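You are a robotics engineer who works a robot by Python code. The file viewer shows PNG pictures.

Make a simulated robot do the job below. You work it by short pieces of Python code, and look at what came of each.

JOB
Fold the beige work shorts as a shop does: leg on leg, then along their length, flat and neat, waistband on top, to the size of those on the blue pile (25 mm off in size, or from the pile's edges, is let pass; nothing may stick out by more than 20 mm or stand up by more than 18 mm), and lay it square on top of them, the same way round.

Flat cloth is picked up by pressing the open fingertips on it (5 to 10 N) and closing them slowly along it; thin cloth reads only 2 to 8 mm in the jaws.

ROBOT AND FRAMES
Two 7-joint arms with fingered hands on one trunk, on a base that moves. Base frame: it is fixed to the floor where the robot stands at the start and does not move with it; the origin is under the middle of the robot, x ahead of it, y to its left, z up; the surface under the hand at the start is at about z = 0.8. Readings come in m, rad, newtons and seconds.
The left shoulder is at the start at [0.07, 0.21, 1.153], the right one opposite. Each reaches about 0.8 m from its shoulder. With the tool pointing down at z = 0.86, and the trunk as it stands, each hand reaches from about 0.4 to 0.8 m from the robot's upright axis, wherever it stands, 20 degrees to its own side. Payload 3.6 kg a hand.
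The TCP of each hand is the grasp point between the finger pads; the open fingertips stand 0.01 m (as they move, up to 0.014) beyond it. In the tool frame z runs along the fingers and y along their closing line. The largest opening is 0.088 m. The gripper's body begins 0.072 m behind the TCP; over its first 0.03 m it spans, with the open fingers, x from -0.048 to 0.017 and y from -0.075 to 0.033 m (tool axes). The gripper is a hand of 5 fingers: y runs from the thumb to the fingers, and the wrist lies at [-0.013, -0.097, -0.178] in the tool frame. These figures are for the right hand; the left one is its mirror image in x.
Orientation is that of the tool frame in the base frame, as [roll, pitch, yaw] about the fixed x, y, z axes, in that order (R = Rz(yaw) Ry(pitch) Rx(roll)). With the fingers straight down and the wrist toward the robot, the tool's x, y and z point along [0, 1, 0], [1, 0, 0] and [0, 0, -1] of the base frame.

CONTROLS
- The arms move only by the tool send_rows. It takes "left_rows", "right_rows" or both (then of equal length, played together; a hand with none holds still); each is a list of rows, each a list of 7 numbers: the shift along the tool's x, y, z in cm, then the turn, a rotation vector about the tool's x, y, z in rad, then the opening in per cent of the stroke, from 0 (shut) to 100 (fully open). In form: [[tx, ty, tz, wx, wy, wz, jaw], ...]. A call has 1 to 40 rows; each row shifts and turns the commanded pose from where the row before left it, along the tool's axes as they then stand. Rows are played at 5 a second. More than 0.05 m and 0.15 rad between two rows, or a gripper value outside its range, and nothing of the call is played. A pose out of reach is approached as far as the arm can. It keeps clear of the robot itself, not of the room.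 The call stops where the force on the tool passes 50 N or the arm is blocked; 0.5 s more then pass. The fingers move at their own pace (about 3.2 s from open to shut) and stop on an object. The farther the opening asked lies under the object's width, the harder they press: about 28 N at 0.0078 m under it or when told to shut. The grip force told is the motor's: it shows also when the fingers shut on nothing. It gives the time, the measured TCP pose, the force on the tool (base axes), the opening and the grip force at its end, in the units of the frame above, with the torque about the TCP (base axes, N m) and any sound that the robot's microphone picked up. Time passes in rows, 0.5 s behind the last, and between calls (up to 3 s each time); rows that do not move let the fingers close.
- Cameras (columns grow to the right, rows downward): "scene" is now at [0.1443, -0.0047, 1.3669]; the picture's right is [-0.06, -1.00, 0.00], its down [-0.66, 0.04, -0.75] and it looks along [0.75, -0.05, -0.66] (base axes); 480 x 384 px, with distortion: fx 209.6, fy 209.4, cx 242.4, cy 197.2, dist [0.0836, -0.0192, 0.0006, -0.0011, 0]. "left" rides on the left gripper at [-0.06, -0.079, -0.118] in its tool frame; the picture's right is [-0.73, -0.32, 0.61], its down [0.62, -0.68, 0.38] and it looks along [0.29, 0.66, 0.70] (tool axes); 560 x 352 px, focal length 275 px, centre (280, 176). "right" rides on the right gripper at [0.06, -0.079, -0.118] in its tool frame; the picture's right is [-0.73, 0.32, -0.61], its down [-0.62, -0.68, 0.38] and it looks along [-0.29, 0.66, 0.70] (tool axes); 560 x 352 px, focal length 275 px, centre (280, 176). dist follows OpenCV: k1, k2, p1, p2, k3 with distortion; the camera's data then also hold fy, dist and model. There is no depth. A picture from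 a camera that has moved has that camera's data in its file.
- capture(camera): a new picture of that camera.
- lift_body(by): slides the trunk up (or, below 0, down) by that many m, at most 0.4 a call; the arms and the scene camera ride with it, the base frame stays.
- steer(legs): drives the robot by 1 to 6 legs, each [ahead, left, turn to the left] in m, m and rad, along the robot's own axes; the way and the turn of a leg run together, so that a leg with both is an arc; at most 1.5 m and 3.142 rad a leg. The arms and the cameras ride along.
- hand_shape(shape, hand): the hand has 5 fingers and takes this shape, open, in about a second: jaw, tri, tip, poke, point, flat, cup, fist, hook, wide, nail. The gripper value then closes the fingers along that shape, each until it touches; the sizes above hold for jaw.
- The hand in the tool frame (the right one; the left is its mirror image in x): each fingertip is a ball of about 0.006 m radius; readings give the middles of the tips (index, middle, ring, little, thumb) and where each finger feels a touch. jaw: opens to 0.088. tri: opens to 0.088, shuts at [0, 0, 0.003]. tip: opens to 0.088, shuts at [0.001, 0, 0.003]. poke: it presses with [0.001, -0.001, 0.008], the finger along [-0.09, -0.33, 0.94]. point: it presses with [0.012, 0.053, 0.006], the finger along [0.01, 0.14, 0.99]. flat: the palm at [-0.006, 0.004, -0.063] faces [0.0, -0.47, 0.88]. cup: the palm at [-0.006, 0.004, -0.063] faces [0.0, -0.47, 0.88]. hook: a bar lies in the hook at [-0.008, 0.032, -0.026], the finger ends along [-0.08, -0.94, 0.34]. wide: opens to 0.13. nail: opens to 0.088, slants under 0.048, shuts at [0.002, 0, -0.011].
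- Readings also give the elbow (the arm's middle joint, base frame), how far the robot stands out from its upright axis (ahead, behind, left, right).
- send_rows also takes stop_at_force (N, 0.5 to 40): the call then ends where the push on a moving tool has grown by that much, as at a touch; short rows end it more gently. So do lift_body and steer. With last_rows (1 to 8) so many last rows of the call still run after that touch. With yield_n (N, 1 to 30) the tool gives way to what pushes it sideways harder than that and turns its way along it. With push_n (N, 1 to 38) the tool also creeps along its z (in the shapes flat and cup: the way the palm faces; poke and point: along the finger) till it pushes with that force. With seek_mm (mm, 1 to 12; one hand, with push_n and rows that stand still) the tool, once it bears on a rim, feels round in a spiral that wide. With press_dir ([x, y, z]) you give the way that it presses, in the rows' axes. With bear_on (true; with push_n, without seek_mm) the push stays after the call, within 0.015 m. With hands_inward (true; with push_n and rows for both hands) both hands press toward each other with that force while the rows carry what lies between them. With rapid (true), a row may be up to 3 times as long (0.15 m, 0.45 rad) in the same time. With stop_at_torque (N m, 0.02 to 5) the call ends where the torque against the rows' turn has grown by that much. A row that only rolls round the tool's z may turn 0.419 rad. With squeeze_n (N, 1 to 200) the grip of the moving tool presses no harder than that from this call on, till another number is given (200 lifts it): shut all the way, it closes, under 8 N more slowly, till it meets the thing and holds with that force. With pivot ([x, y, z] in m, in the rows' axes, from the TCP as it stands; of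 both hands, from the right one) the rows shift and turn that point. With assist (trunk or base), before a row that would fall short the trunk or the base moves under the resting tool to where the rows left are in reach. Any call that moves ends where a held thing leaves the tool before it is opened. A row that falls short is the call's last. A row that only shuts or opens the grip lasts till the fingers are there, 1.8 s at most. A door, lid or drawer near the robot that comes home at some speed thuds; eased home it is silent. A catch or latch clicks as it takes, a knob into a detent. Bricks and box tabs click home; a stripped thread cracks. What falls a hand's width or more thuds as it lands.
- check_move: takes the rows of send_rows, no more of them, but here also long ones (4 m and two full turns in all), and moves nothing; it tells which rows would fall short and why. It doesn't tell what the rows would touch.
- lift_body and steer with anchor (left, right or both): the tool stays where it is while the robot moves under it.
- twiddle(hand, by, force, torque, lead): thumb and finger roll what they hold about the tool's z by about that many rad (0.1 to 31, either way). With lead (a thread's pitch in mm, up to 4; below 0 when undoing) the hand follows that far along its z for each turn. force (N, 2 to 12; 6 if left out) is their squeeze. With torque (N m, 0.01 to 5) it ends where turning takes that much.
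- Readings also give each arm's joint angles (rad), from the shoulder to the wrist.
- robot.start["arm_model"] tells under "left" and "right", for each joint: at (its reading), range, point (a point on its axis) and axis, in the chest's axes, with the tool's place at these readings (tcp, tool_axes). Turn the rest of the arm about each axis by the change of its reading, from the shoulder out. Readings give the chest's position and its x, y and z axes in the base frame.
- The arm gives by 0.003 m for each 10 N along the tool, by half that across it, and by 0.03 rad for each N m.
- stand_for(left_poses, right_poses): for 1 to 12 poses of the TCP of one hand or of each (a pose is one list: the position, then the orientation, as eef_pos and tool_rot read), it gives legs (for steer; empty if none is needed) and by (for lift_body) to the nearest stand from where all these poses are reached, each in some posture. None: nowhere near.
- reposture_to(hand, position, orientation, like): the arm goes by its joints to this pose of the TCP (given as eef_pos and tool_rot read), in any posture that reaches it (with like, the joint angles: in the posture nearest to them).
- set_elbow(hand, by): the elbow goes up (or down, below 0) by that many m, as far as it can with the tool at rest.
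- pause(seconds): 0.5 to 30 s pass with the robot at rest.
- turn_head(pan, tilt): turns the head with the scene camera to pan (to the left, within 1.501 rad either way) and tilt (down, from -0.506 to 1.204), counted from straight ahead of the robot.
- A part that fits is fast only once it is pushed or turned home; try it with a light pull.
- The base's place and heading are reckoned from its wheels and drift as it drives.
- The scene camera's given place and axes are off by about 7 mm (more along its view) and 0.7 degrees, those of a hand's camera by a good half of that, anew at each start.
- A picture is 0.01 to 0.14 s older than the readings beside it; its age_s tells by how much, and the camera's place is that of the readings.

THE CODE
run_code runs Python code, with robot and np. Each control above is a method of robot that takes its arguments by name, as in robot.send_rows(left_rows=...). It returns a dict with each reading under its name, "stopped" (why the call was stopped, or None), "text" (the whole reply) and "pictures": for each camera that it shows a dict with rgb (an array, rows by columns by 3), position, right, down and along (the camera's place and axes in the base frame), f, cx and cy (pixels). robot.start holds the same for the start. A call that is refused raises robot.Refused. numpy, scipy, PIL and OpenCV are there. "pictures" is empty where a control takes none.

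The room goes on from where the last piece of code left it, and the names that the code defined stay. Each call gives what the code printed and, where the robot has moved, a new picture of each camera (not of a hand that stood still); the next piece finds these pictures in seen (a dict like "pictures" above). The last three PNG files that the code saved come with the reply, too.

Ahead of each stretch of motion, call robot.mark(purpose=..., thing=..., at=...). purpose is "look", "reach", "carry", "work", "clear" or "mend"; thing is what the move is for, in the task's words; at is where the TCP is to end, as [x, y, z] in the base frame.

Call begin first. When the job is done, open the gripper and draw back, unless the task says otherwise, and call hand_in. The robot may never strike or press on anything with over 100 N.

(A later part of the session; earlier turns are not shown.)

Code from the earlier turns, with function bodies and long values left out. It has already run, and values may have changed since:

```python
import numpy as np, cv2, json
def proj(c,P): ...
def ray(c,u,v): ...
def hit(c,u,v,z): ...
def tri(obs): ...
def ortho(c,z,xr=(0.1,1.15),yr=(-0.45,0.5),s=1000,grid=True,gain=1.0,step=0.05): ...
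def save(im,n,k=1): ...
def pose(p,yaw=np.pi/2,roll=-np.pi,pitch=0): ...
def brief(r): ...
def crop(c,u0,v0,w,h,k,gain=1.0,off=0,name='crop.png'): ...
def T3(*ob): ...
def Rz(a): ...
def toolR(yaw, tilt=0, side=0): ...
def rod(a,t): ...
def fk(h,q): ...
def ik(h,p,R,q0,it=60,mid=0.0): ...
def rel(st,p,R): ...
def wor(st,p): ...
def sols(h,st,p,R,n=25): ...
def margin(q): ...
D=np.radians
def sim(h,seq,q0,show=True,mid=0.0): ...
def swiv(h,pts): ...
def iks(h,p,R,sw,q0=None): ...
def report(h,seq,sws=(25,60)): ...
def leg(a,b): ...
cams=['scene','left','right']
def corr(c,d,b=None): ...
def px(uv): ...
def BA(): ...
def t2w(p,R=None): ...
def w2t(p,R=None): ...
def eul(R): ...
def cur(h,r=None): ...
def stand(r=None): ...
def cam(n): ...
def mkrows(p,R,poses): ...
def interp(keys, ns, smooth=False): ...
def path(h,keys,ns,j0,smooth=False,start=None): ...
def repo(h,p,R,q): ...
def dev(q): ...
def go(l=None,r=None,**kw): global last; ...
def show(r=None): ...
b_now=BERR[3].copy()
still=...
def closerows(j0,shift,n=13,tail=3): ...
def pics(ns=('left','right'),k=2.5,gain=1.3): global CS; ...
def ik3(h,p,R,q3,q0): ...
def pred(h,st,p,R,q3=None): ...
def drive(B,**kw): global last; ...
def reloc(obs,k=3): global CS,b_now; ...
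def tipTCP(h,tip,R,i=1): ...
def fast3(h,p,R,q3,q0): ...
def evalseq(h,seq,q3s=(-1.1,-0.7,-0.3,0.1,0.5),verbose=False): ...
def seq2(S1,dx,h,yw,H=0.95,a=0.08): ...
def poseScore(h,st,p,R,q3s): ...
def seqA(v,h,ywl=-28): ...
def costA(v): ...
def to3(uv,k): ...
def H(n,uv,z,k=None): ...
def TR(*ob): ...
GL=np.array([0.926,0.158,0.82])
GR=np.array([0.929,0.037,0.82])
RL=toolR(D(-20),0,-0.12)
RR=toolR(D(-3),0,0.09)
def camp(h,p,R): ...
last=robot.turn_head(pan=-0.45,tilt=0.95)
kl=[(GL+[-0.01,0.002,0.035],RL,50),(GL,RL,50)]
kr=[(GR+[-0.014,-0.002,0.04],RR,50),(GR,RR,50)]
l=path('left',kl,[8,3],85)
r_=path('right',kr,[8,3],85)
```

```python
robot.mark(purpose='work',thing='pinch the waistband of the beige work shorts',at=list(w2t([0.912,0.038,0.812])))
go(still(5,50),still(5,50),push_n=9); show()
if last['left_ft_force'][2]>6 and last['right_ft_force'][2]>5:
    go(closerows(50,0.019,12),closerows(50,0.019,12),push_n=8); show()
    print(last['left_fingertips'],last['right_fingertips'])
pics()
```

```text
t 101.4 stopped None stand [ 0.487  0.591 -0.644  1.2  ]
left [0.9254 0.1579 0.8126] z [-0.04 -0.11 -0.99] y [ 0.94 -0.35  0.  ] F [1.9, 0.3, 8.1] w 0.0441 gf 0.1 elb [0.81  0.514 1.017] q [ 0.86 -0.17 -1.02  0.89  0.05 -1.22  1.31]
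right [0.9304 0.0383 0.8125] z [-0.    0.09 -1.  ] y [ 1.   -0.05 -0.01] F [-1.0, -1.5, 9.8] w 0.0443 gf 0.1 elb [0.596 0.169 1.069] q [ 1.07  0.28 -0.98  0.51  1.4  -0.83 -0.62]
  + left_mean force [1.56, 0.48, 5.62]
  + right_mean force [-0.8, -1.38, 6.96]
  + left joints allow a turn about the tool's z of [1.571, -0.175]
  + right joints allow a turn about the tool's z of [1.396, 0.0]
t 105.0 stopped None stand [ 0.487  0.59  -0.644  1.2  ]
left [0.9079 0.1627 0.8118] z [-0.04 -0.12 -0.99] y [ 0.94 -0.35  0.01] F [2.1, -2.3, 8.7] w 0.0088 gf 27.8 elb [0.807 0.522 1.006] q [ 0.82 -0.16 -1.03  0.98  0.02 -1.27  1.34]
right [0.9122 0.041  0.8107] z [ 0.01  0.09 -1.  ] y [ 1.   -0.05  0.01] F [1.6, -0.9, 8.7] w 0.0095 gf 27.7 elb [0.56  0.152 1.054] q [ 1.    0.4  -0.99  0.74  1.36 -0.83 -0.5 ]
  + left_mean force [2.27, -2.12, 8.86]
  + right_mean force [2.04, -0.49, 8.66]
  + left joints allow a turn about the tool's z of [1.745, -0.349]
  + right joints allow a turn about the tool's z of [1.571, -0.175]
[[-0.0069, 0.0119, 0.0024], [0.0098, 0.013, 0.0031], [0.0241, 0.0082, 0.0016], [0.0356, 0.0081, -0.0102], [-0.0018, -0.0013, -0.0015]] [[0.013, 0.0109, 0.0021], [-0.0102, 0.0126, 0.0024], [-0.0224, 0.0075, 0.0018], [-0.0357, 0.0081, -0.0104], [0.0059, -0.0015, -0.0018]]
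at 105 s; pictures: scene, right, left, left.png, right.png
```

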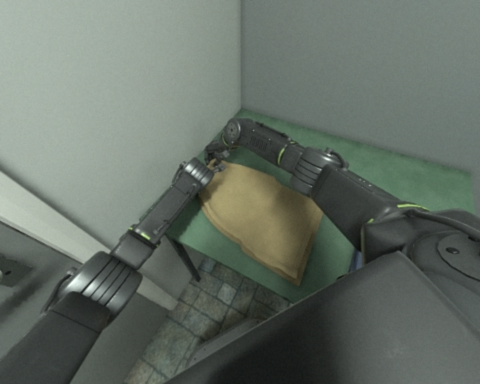

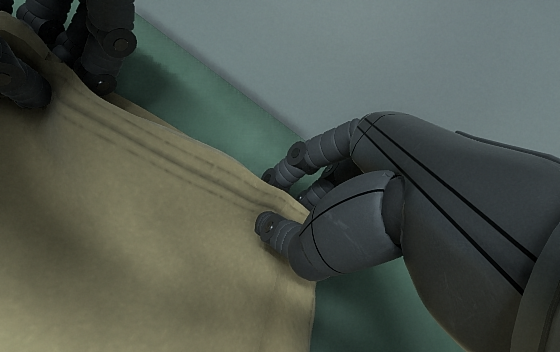

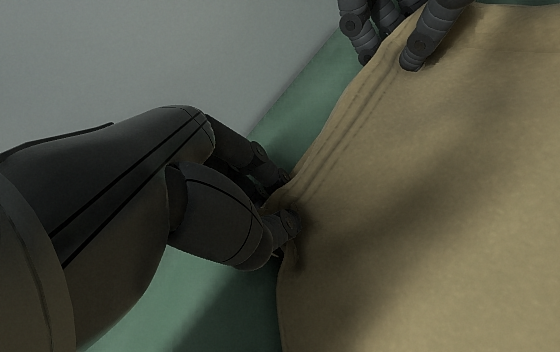

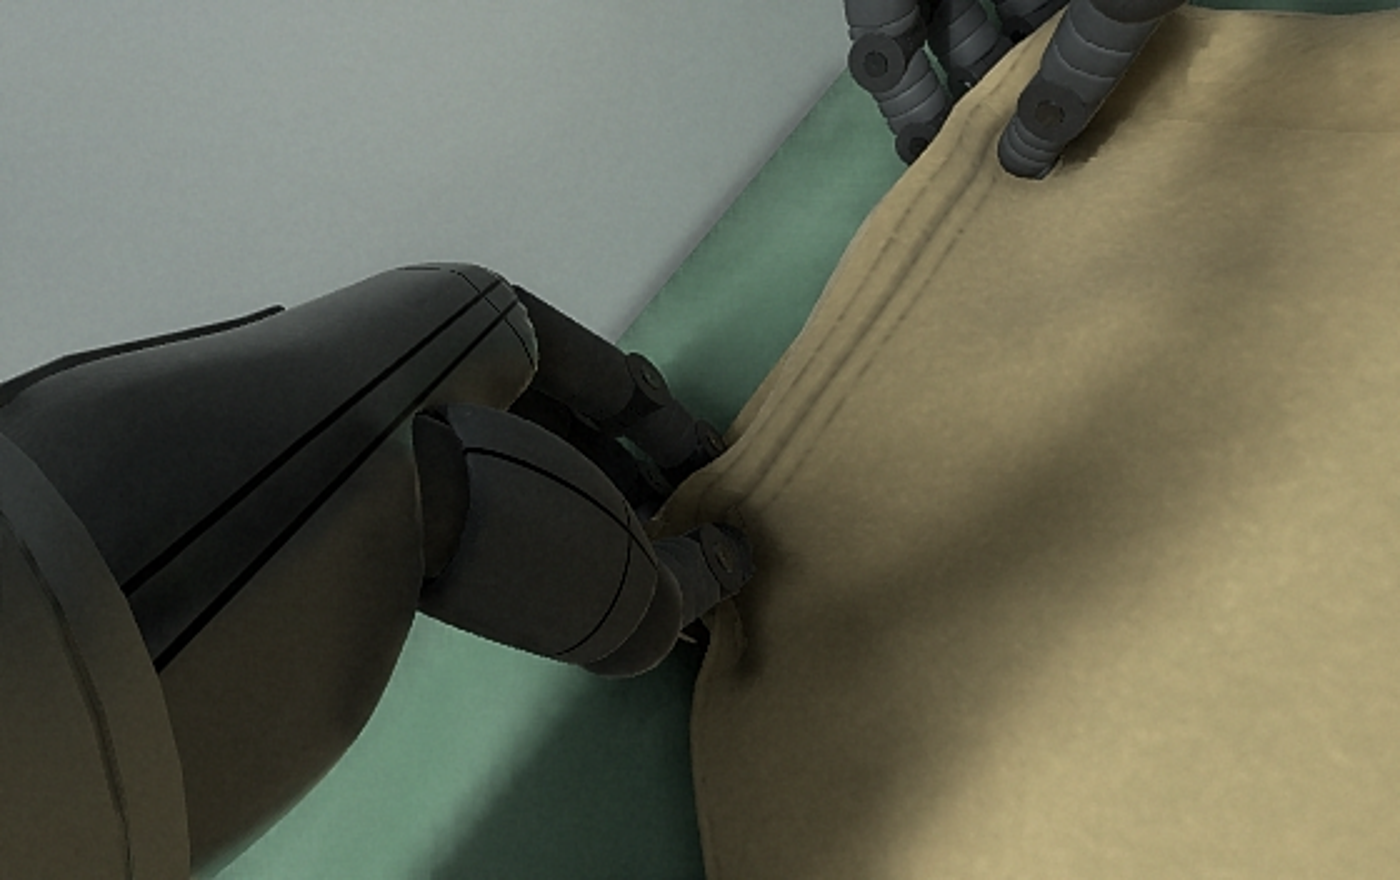

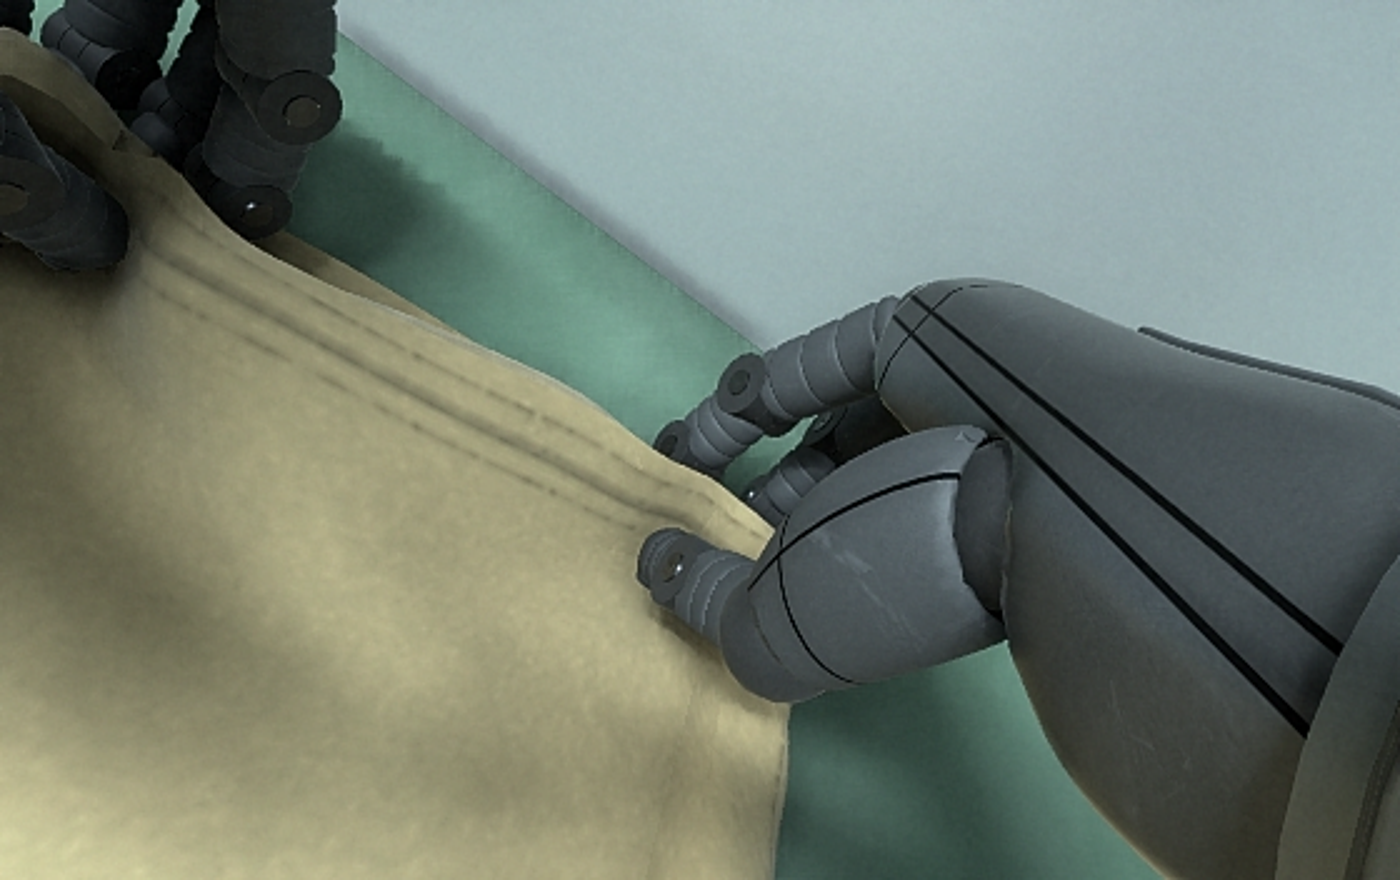

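```python
pl,Rl=cur('left');pr,Rr=cur('right')
l=path('left',[(pl+[-0.008,0,0.02],RL,0),(pl+[-0.025,0,0.06],toolR(D(-21),0.2,-0.12),0)],[3,4],0)
r_=path('right',[(pr+[-0.008,0,0.02],RR,0),(pr+[-0.025,0,0.06],toolR(D(-3),0.2,0.09),0)],[3,4],0)
robot.mark(purpose='work',thing='fold the beige work shorts along their length',at=list(w2t([0.46,0.04,0.83])))
go(l,r_); show(); pics(cams)
```

```text
t 107.0 stopped None stand [ 0.488  0.588 -0.643  1.199]
left [0.8826 0.1631 0.8679] z [ 0.14 -0.17 -0.97] y [ 0.93 -0.33  0.19] F [0.6, -2.5, 0.3] w 0.0049 gf 28.1 elb [0.868 0.508 1.092] q [ 1.22 -0.06 -1.7   1.25  0.41 -1.42  1.87]
right [0.886  0.041  0.8667] z [ 0.2   0.08 -0.98] y [ 0.98 -0.06  0.19] F [-0.2, 2.0, -1.1] w 0.0056 gf 27.5 elb [0.478 0.12  1.049] q [ 0.88  0.66 -0.93  1.22  1.34 -0.74 -0.31]
  + left joints allow a turn about the tool's z of [1.571, -0.524]
  + right joints allow a turn about the tool's z of [1.396, -0.873]
at 107 s; pictures: scene, right, left, scene.png, left.png, right.png
```

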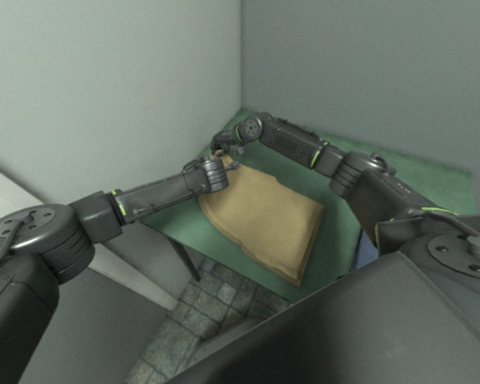

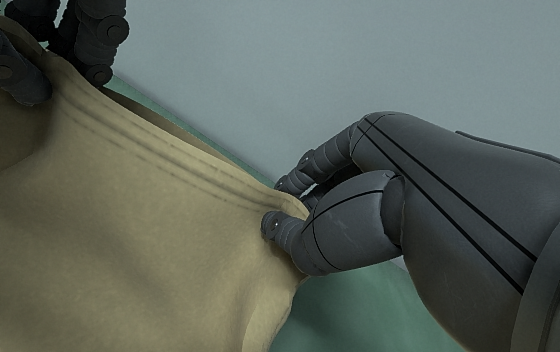

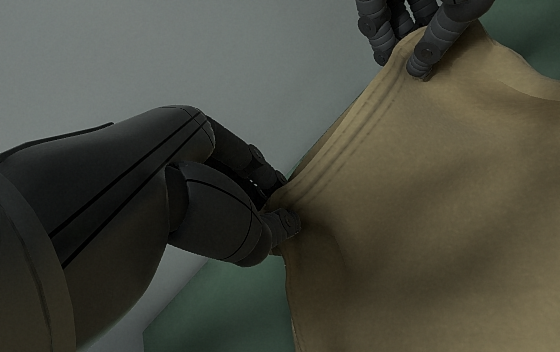

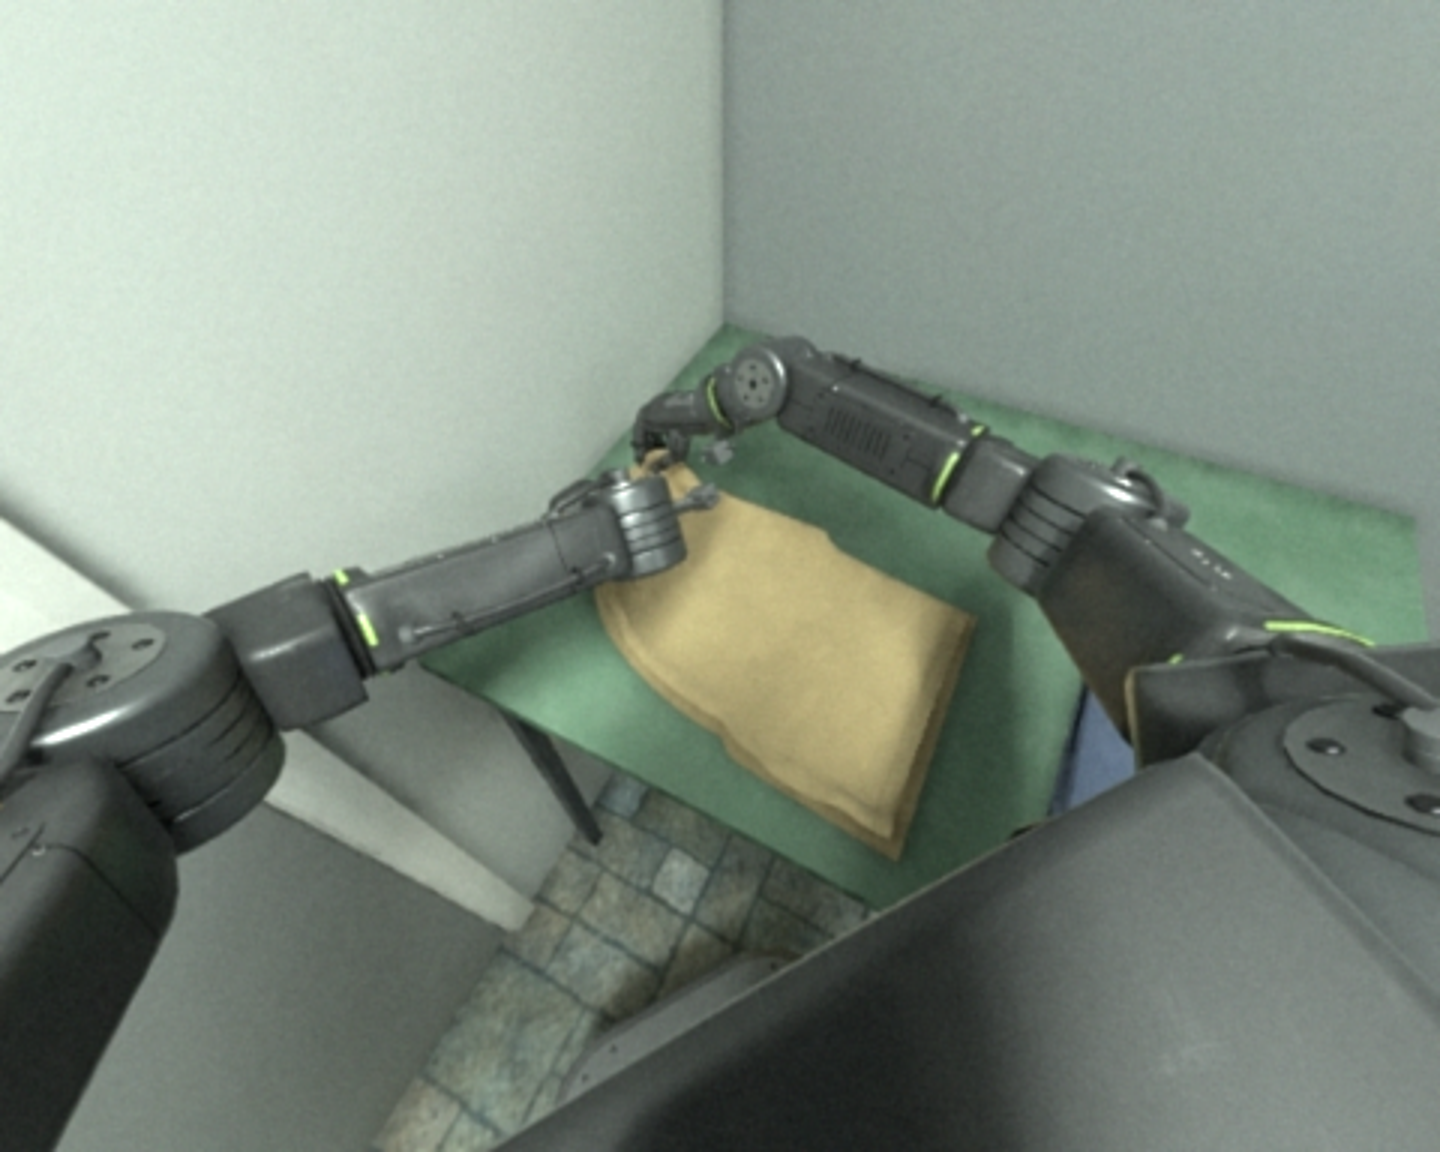

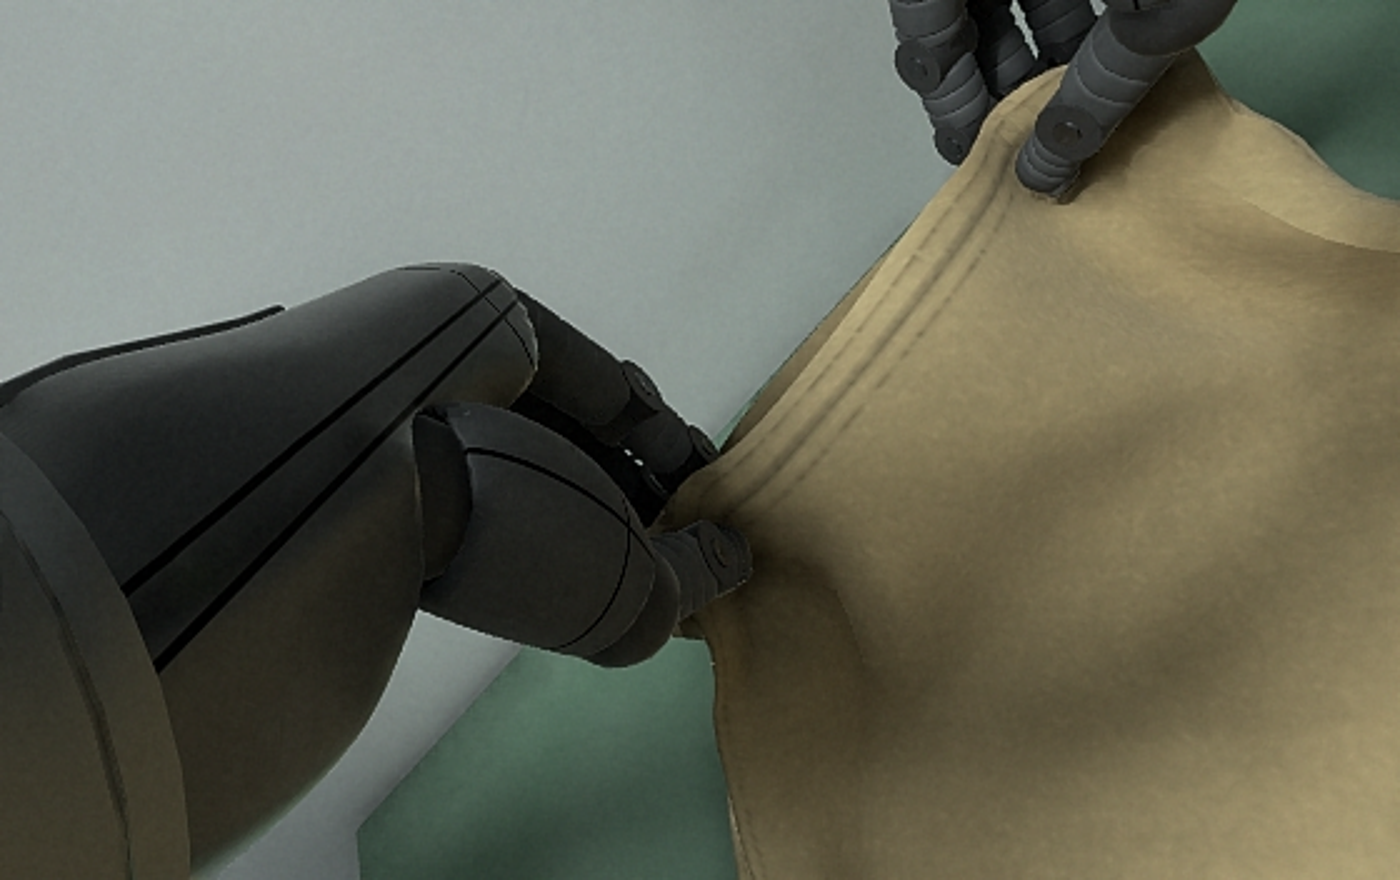

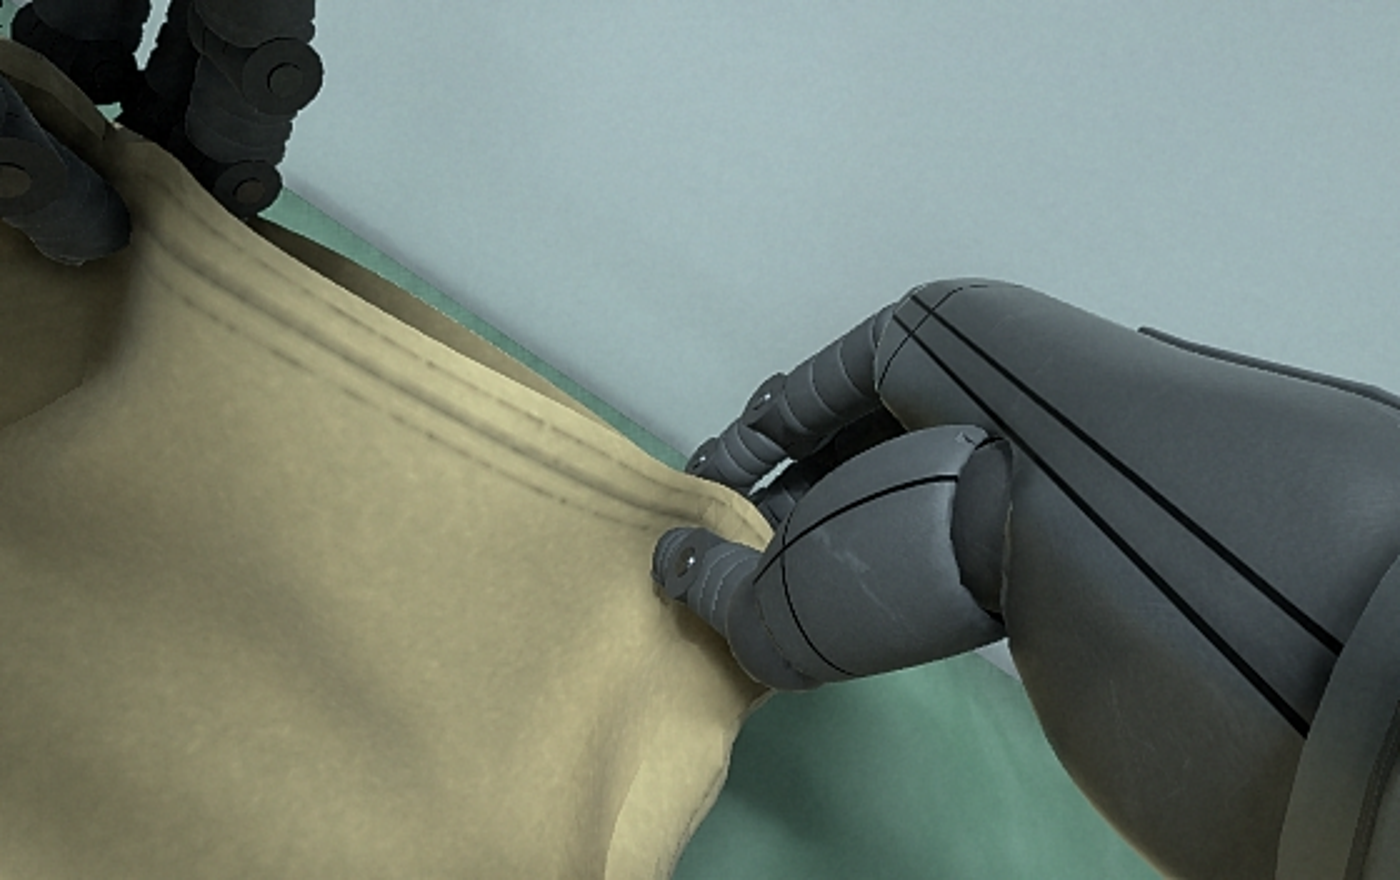

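```python
print('hem',H('scene',(897,858),0.806),H('scene',(976,620),0.806),'notch',H('scene',(722,738),0.806),'tFR',H('scene',(724,324),0.801),'tNR',H('scene',(1416,518),0.801),'tFL',H('scene',(422,665),0.801))
st=stand()
for x,z,tl,yw in [(0.865,0.90,0.45,-24),(0.84,0.935,0.7,-27),(0.81,0.97,0.9,-30)]:
    for q3 in [-1.9,-1.7,-1.2]: pred('left',st,np.array([x,0.162,z]),toolR(D(yw),tl,-0.12),q3)
S2=(st[0]-0.26,0.61,st[2],st[3])
for q3 in [-1.7,-1.2,-0.8]: pred('left',S2,np.array([0.48,0.162,0.835]),toolR(D(-30),0.5,-0.12),q3)
pred('right',S2,np.array([0.48,0.041,0.835]),toolR(D(-3),0.5,0.09))
```

```text
hem [0.4915 0.3036 0.806 ] [0.4928 0.0298 0.806 ] notch [0.675  0.2785 0.806 ] tFR [ 0.9986 -0.3468  0.801 ] tNR [ 0.0835 -0.3506  0.801 ] tFL [0.9889 0.3469 0.801 ]
l [0.865 0.162 0.9  ] e 0.000 q [ 1.57 -0.25 -2.21  1.36  0.63 -1.41  2.33] elb [0.843 0.463 1.183] wr [0.726 0.253 1.016] wr rel [ 0.39 -0.13 -0.18]
l [0.865 0.162 0.9  ] e 0.000 q [ 1.57 -0.25 -2.21  1.36  0.62 -1.41  2.33] elb [0.843 0.463 1.183] wr [0.726 0.253 1.016] wr rel [ 0.39 -0.13 -0.18]
l [0.865 0.162 0.9  ] e 0.001 q [ 1.57 -0.24 -2.21  1.36  0.62 -1.41  2.33] elb [0.843 0.463 1.182] wr [0.726 0.253 1.016] wr rel [ 0.39 -0.13 -0.18]
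l [0.84  0.162 0.935] e 0.030 q [ 1.78 -0.4  -2.42  1.47  0.69 -1.41  2.57] elb [0.805 0.443 1.237] wr [0.708 0.269 1.021] wr rel [ 0.37 -0.12 -0.18]
l [0.84  0.162 0.935] e 0.030 q [ 1.78 -0.4  -2.42  1.47  0.69 -1.41  2.57] elb [0.805 0.443 1.237] wr [0.708 0.269 1.021] wr rel [ 0.37 -0.12 -0.18]
l [0.84  0.162 0.935] e 0.030 q [ 1.78 -0.4  -2.42  1.47  0.69 -1.41  2.57] elb [0.805 0.443 1.237] wr [0.708 0.269 1.021] wr rel [ 0.37 -0.12 -0.18]
l [0.81  0.162 0.97 ] e 0.000 q [ 0.51 -0.22 -1.18  1.47 -1.09 -1.41  1.4 ] elb [0.734 0.55  0.949] wr [0.646 0.276 1.003] wr rel [ 0.31 -0.16 -0.2 ]
l [0.81  0.162 0.97 ] e 0.000 q [ 0.51 -0.22 -1.18  1.47 -1.09 -1.41  1.4 ] elb [0.734 0.55  0.949] wr [0.646 0.276 1.003] wr rel [ 0.31 -0.16 -0.2 ]
l [0.81  0.162 0.97 ] e 0.000 q [ 0.51 -0.22 -1.18  1.47 -1.09 -1.41  1.4 ] elb [0.734 0.55  0.949] wr [0.646 0.276 1.003] wr rel [ 0.31 -0.16 -0.2 ]
l [0.48  0.162 0.835] e 0.000 q [ 0.53 -0.35 -1.32  1.12 -0.71 -1.41  1.61] elb [0.446 0.543 0.964] wr [0.346 0.269 0.942] wr rel [ 0.3  -0.2  -0.26]
l [0.48  0.162 0.835] e 0.000 q [ 0.43 -0.38 -1.2   1.12 -0.85 -1.34  1.54] elb [0.424 0.551 0.955] wr [0.345 0.269 0.942] wr rel [ 0.3  -0.2  -0.26]
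l [0.48  0.162 0.835] e 0.000 q [ 0.39 -0.4  -1.15  1.12 -0.91 -1.31  1.51] elb [0.414 0.554 0.952] wr [0.346 0.27  0.942] wr rel [ 0.3  -0.2  -0.26]
r [0.48  0.041 0.835] e 0.000 q [ 0.48  1.11 -0.93  1.49  2.59 -0.29 -1.46] elb [0.067 0.137 1.067] wr [0.309 0.028 0.943] wr rel [ 0.41 -0.42 -0.26]
at 107 s; pictures: none, as the robot has not moved
```

```python
def shift(dx,dy,dth=0,**kw):
    b=last['robot x, y, heading']; bw=t2w([b[0],b[1],0])
    return drive((bw[0]+dx,bw[1]+dy,b[2]+b_now[2]+dth),**kw)
shift(-0.075,0.0); show()
last=robot.lift_body(by=0.11); show(); pics(cams)
```

```text
[-0.06002271972688382, -0.04496969108842036, 0.0]
t 108.8 stopped None stand [ 0.416  0.589 -0.643  1.199]
left [0.8108 0.1639 0.8675] z [ 0.13 -0.17 -0.98] y [ 0.93 -0.33  0.19] F [0.7, -2.4, 0.2] w 0.0049 gf 28.3 elb [0.795 0.509 1.092] q [ 1.22 -0.06 -1.7   1.25  0.41 -1.42  1.87]
right [0.8142 0.042  0.8663] z [ 0.2   0.08 -0.98] y [ 0.98 -0.06  0.19] F [-1.1, 2.4, -0.5] w 0.0049 gf 27.5 elb [0.406 0.121 1.049] q [ 0.88  0.66 -0.93  1.22  1.34 -0.74 -0.32]
t 110.6 stopped None stand [ 0.415  0.589 -0.643  1.309]
left [0.81   0.1642 0.9771] z [ 0.14 -0.17 -0.98] y [ 0.93 -0.33  0.19] F [0.5, -1.6, -0.5] w 0.0049 gf 28.0 elb [0.795 0.509 1.201] q [ 1.22 -0.06 -1.7   1.25  0.41 -1.42  1.87]
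right [0.8126 0.0426 0.9758] z [ 0.19  0.08 -0.98] y [ 0.98 -0.06  0.19] F [-0.5, 2.0, -1.1] w 0.0049 gf 28.3 elb [0.405 0.121 1.159] q [ 0.88  0.66 -0.93  1.22  1.34 -0.74 -0.31]
at 111 s; pictures: scene, right, left, scene.png, left.png, right.png
```

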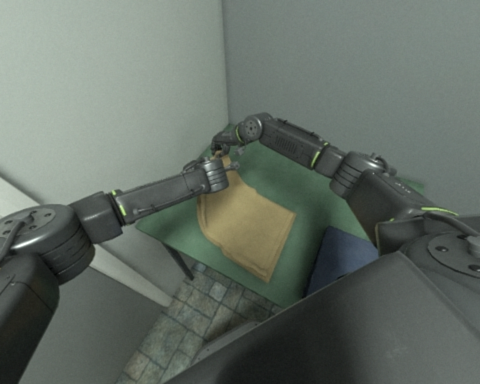

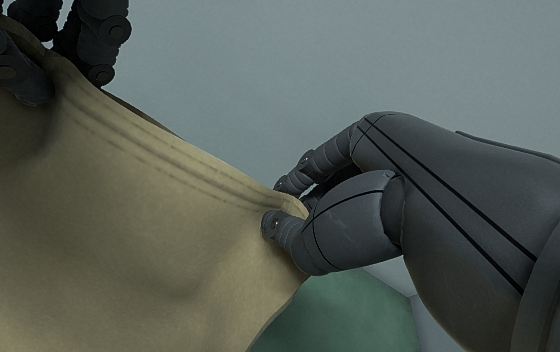

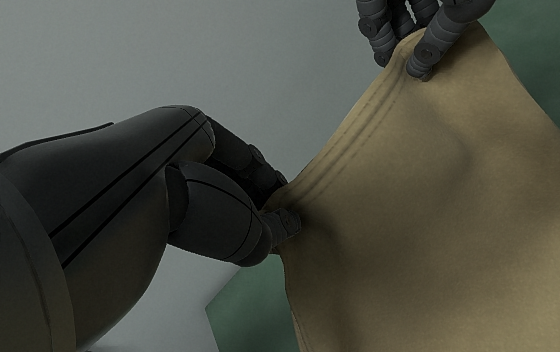

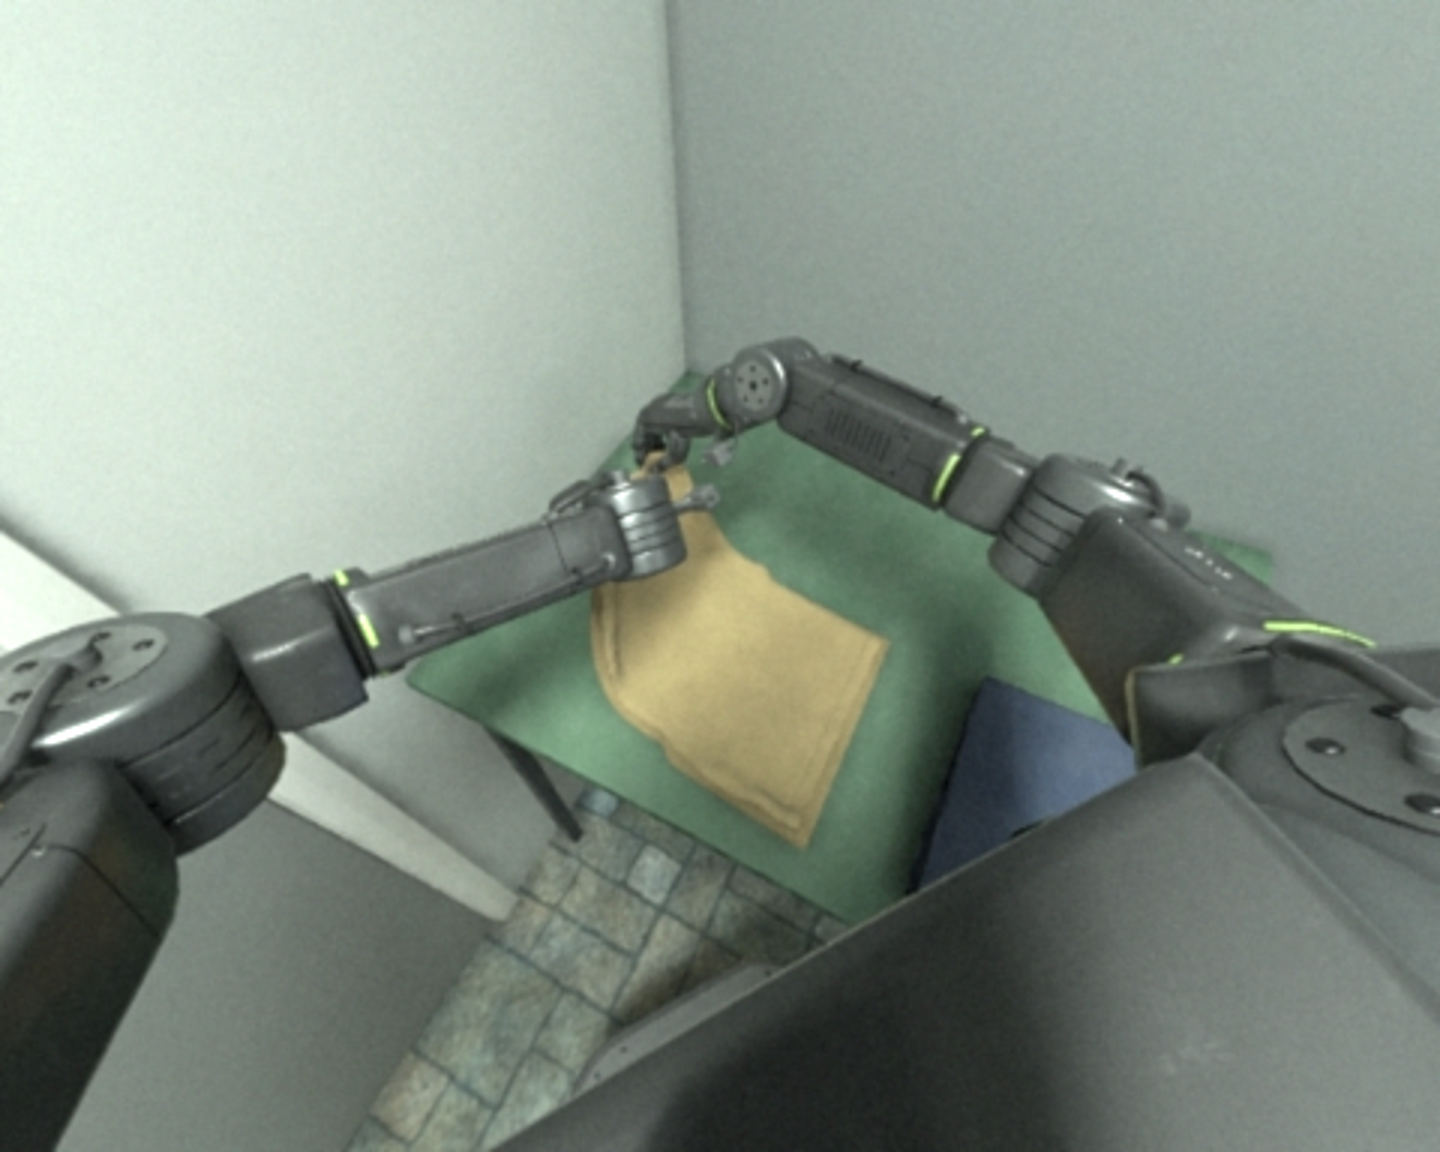

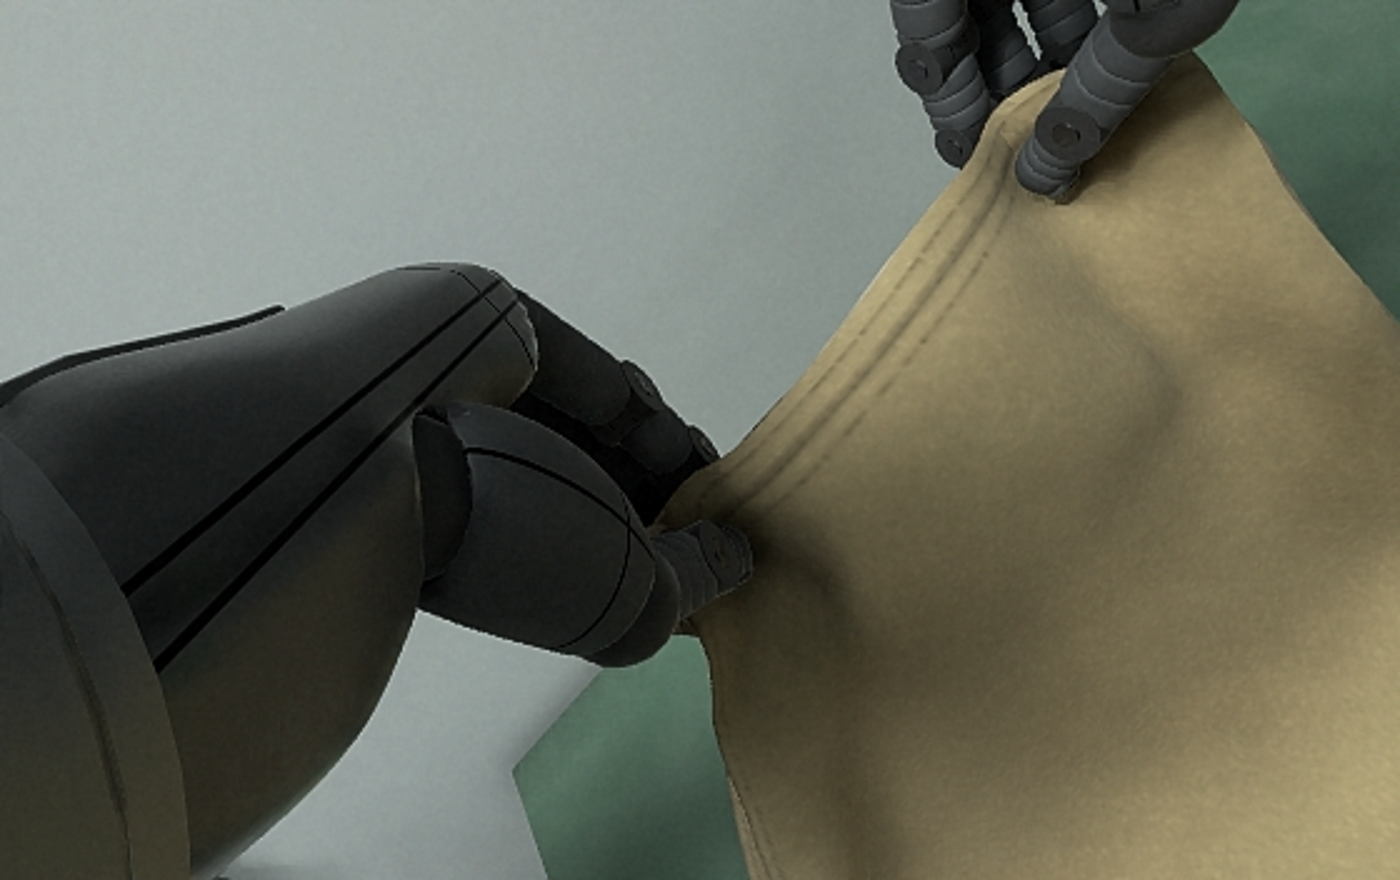

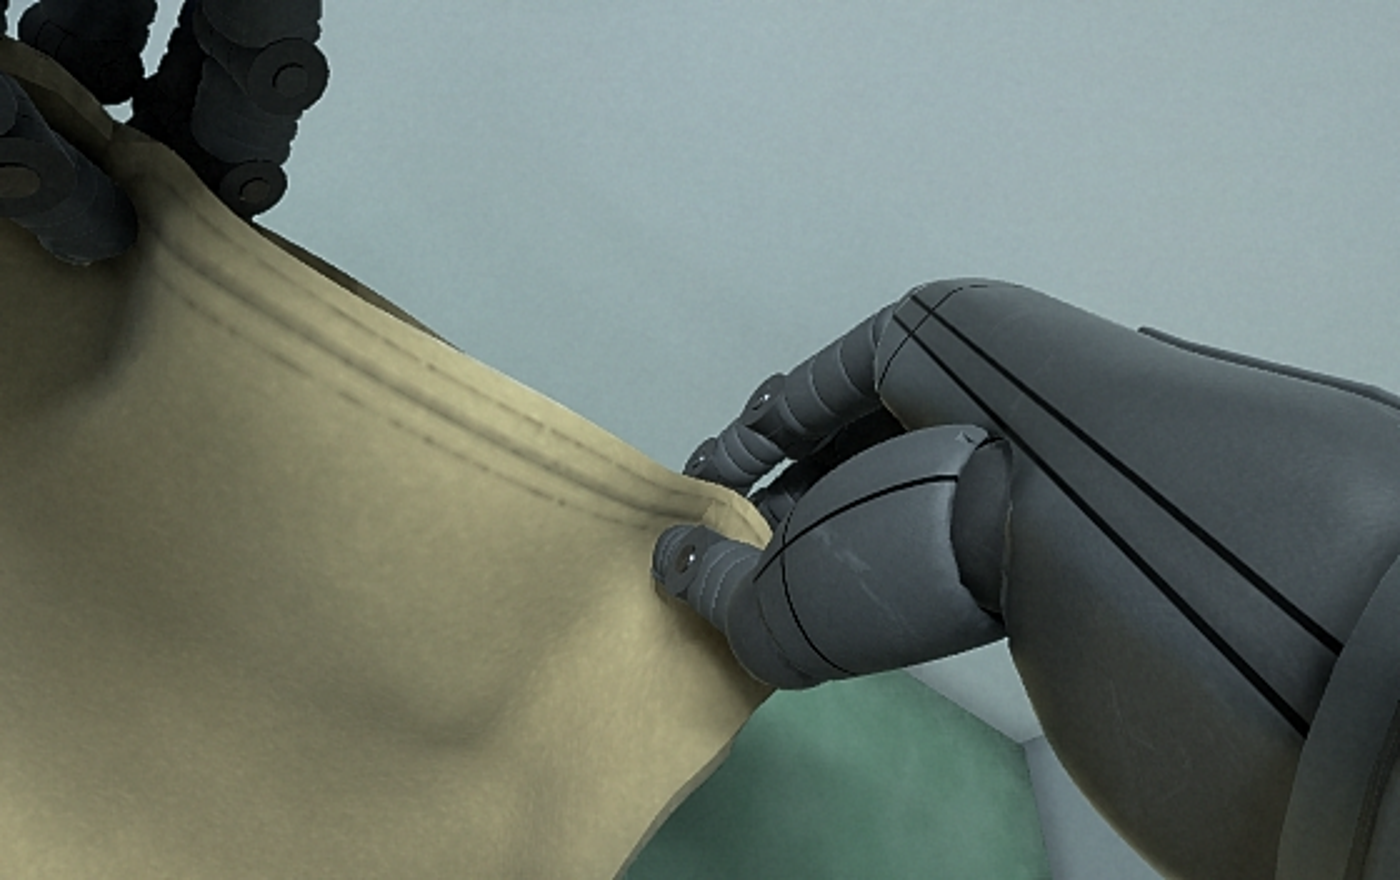

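```python
print('hem',H('scene',(803,848),0.806),H('scene',(889,644),0.806),'tFR',H('scene',(689,371),0.801),'tNR',H('scene',(1272,555),0.801),'tFL',H('scene',(406,679),0.801))
shift(-0.235,0.03); show()
if not last['stopped']:
    last=robot.lift_body(by=-0.085); show(); pics(cams)
```

```text
hem [0.4938 0.3054 0.806 ] [0.4939 0.0301 0.806 ] tFR [ 0.9971 -0.3469  0.801 ] tNR [ 0.0863 -0.3481  0.801 ] tFL [0.999 0.344 0.801]
[-0.2060590649129374, -0.11689594418629688, 0.0]
t 113.0 stopped None stand [ 0.175  0.619 -0.649  1.309]
left [0.568  0.1932 0.9783] z [ 0.14 -0.17 -0.98] y [ 0.92 -0.33  0.19] F [0.4, -1.5, -0.3] w 0.0049 gf 27.8 elb [0.555 0.539 1.201] q [ 1.22 -0.06 -1.7   1.25  0.41 -1.42  1.87]
right [0.5709 0.0717 0.9769] z [ 0.2   0.08 -0.98] y [ 0.98 -0.07  0.19] F [-0.4, 1.6, -1.4] w 0.0047 gf 28.0 elb [0.164 0.151 1.159] q [ 0.88  0.66 -0.93  1.23  1.34 -0.74 -0.31]
t 114.8 stopped None stand [ 0.176  0.62  -0.649  1.224]
left [0.5694 0.1936 0.8933] z [ 0.14 -0.17 -0.98] y [ 0.93 -0.33  0.19] F [0.2, -1.1, 0.4] w 0.0049 gf 28.0 elb [0.555 0.539 1.117] q [ 1.22 -0.06 -1.7   1.25  0.41 -1.42  1.87]
right [0.5723 0.0723 0.8917] z [ 0.2   0.08 -0.98] y [ 0.98 -0.07  0.19] F [-1.2, 1.4, -1.1] w 0.0047 gf 28.4 elb [0.165 0.152 1.074] q [ 0.88  0.66 -0.93  1.23  1.34 -0.73 -0.31]
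at 115 s; pictures: scene, right, left, scene.png, left.png, right.png
```

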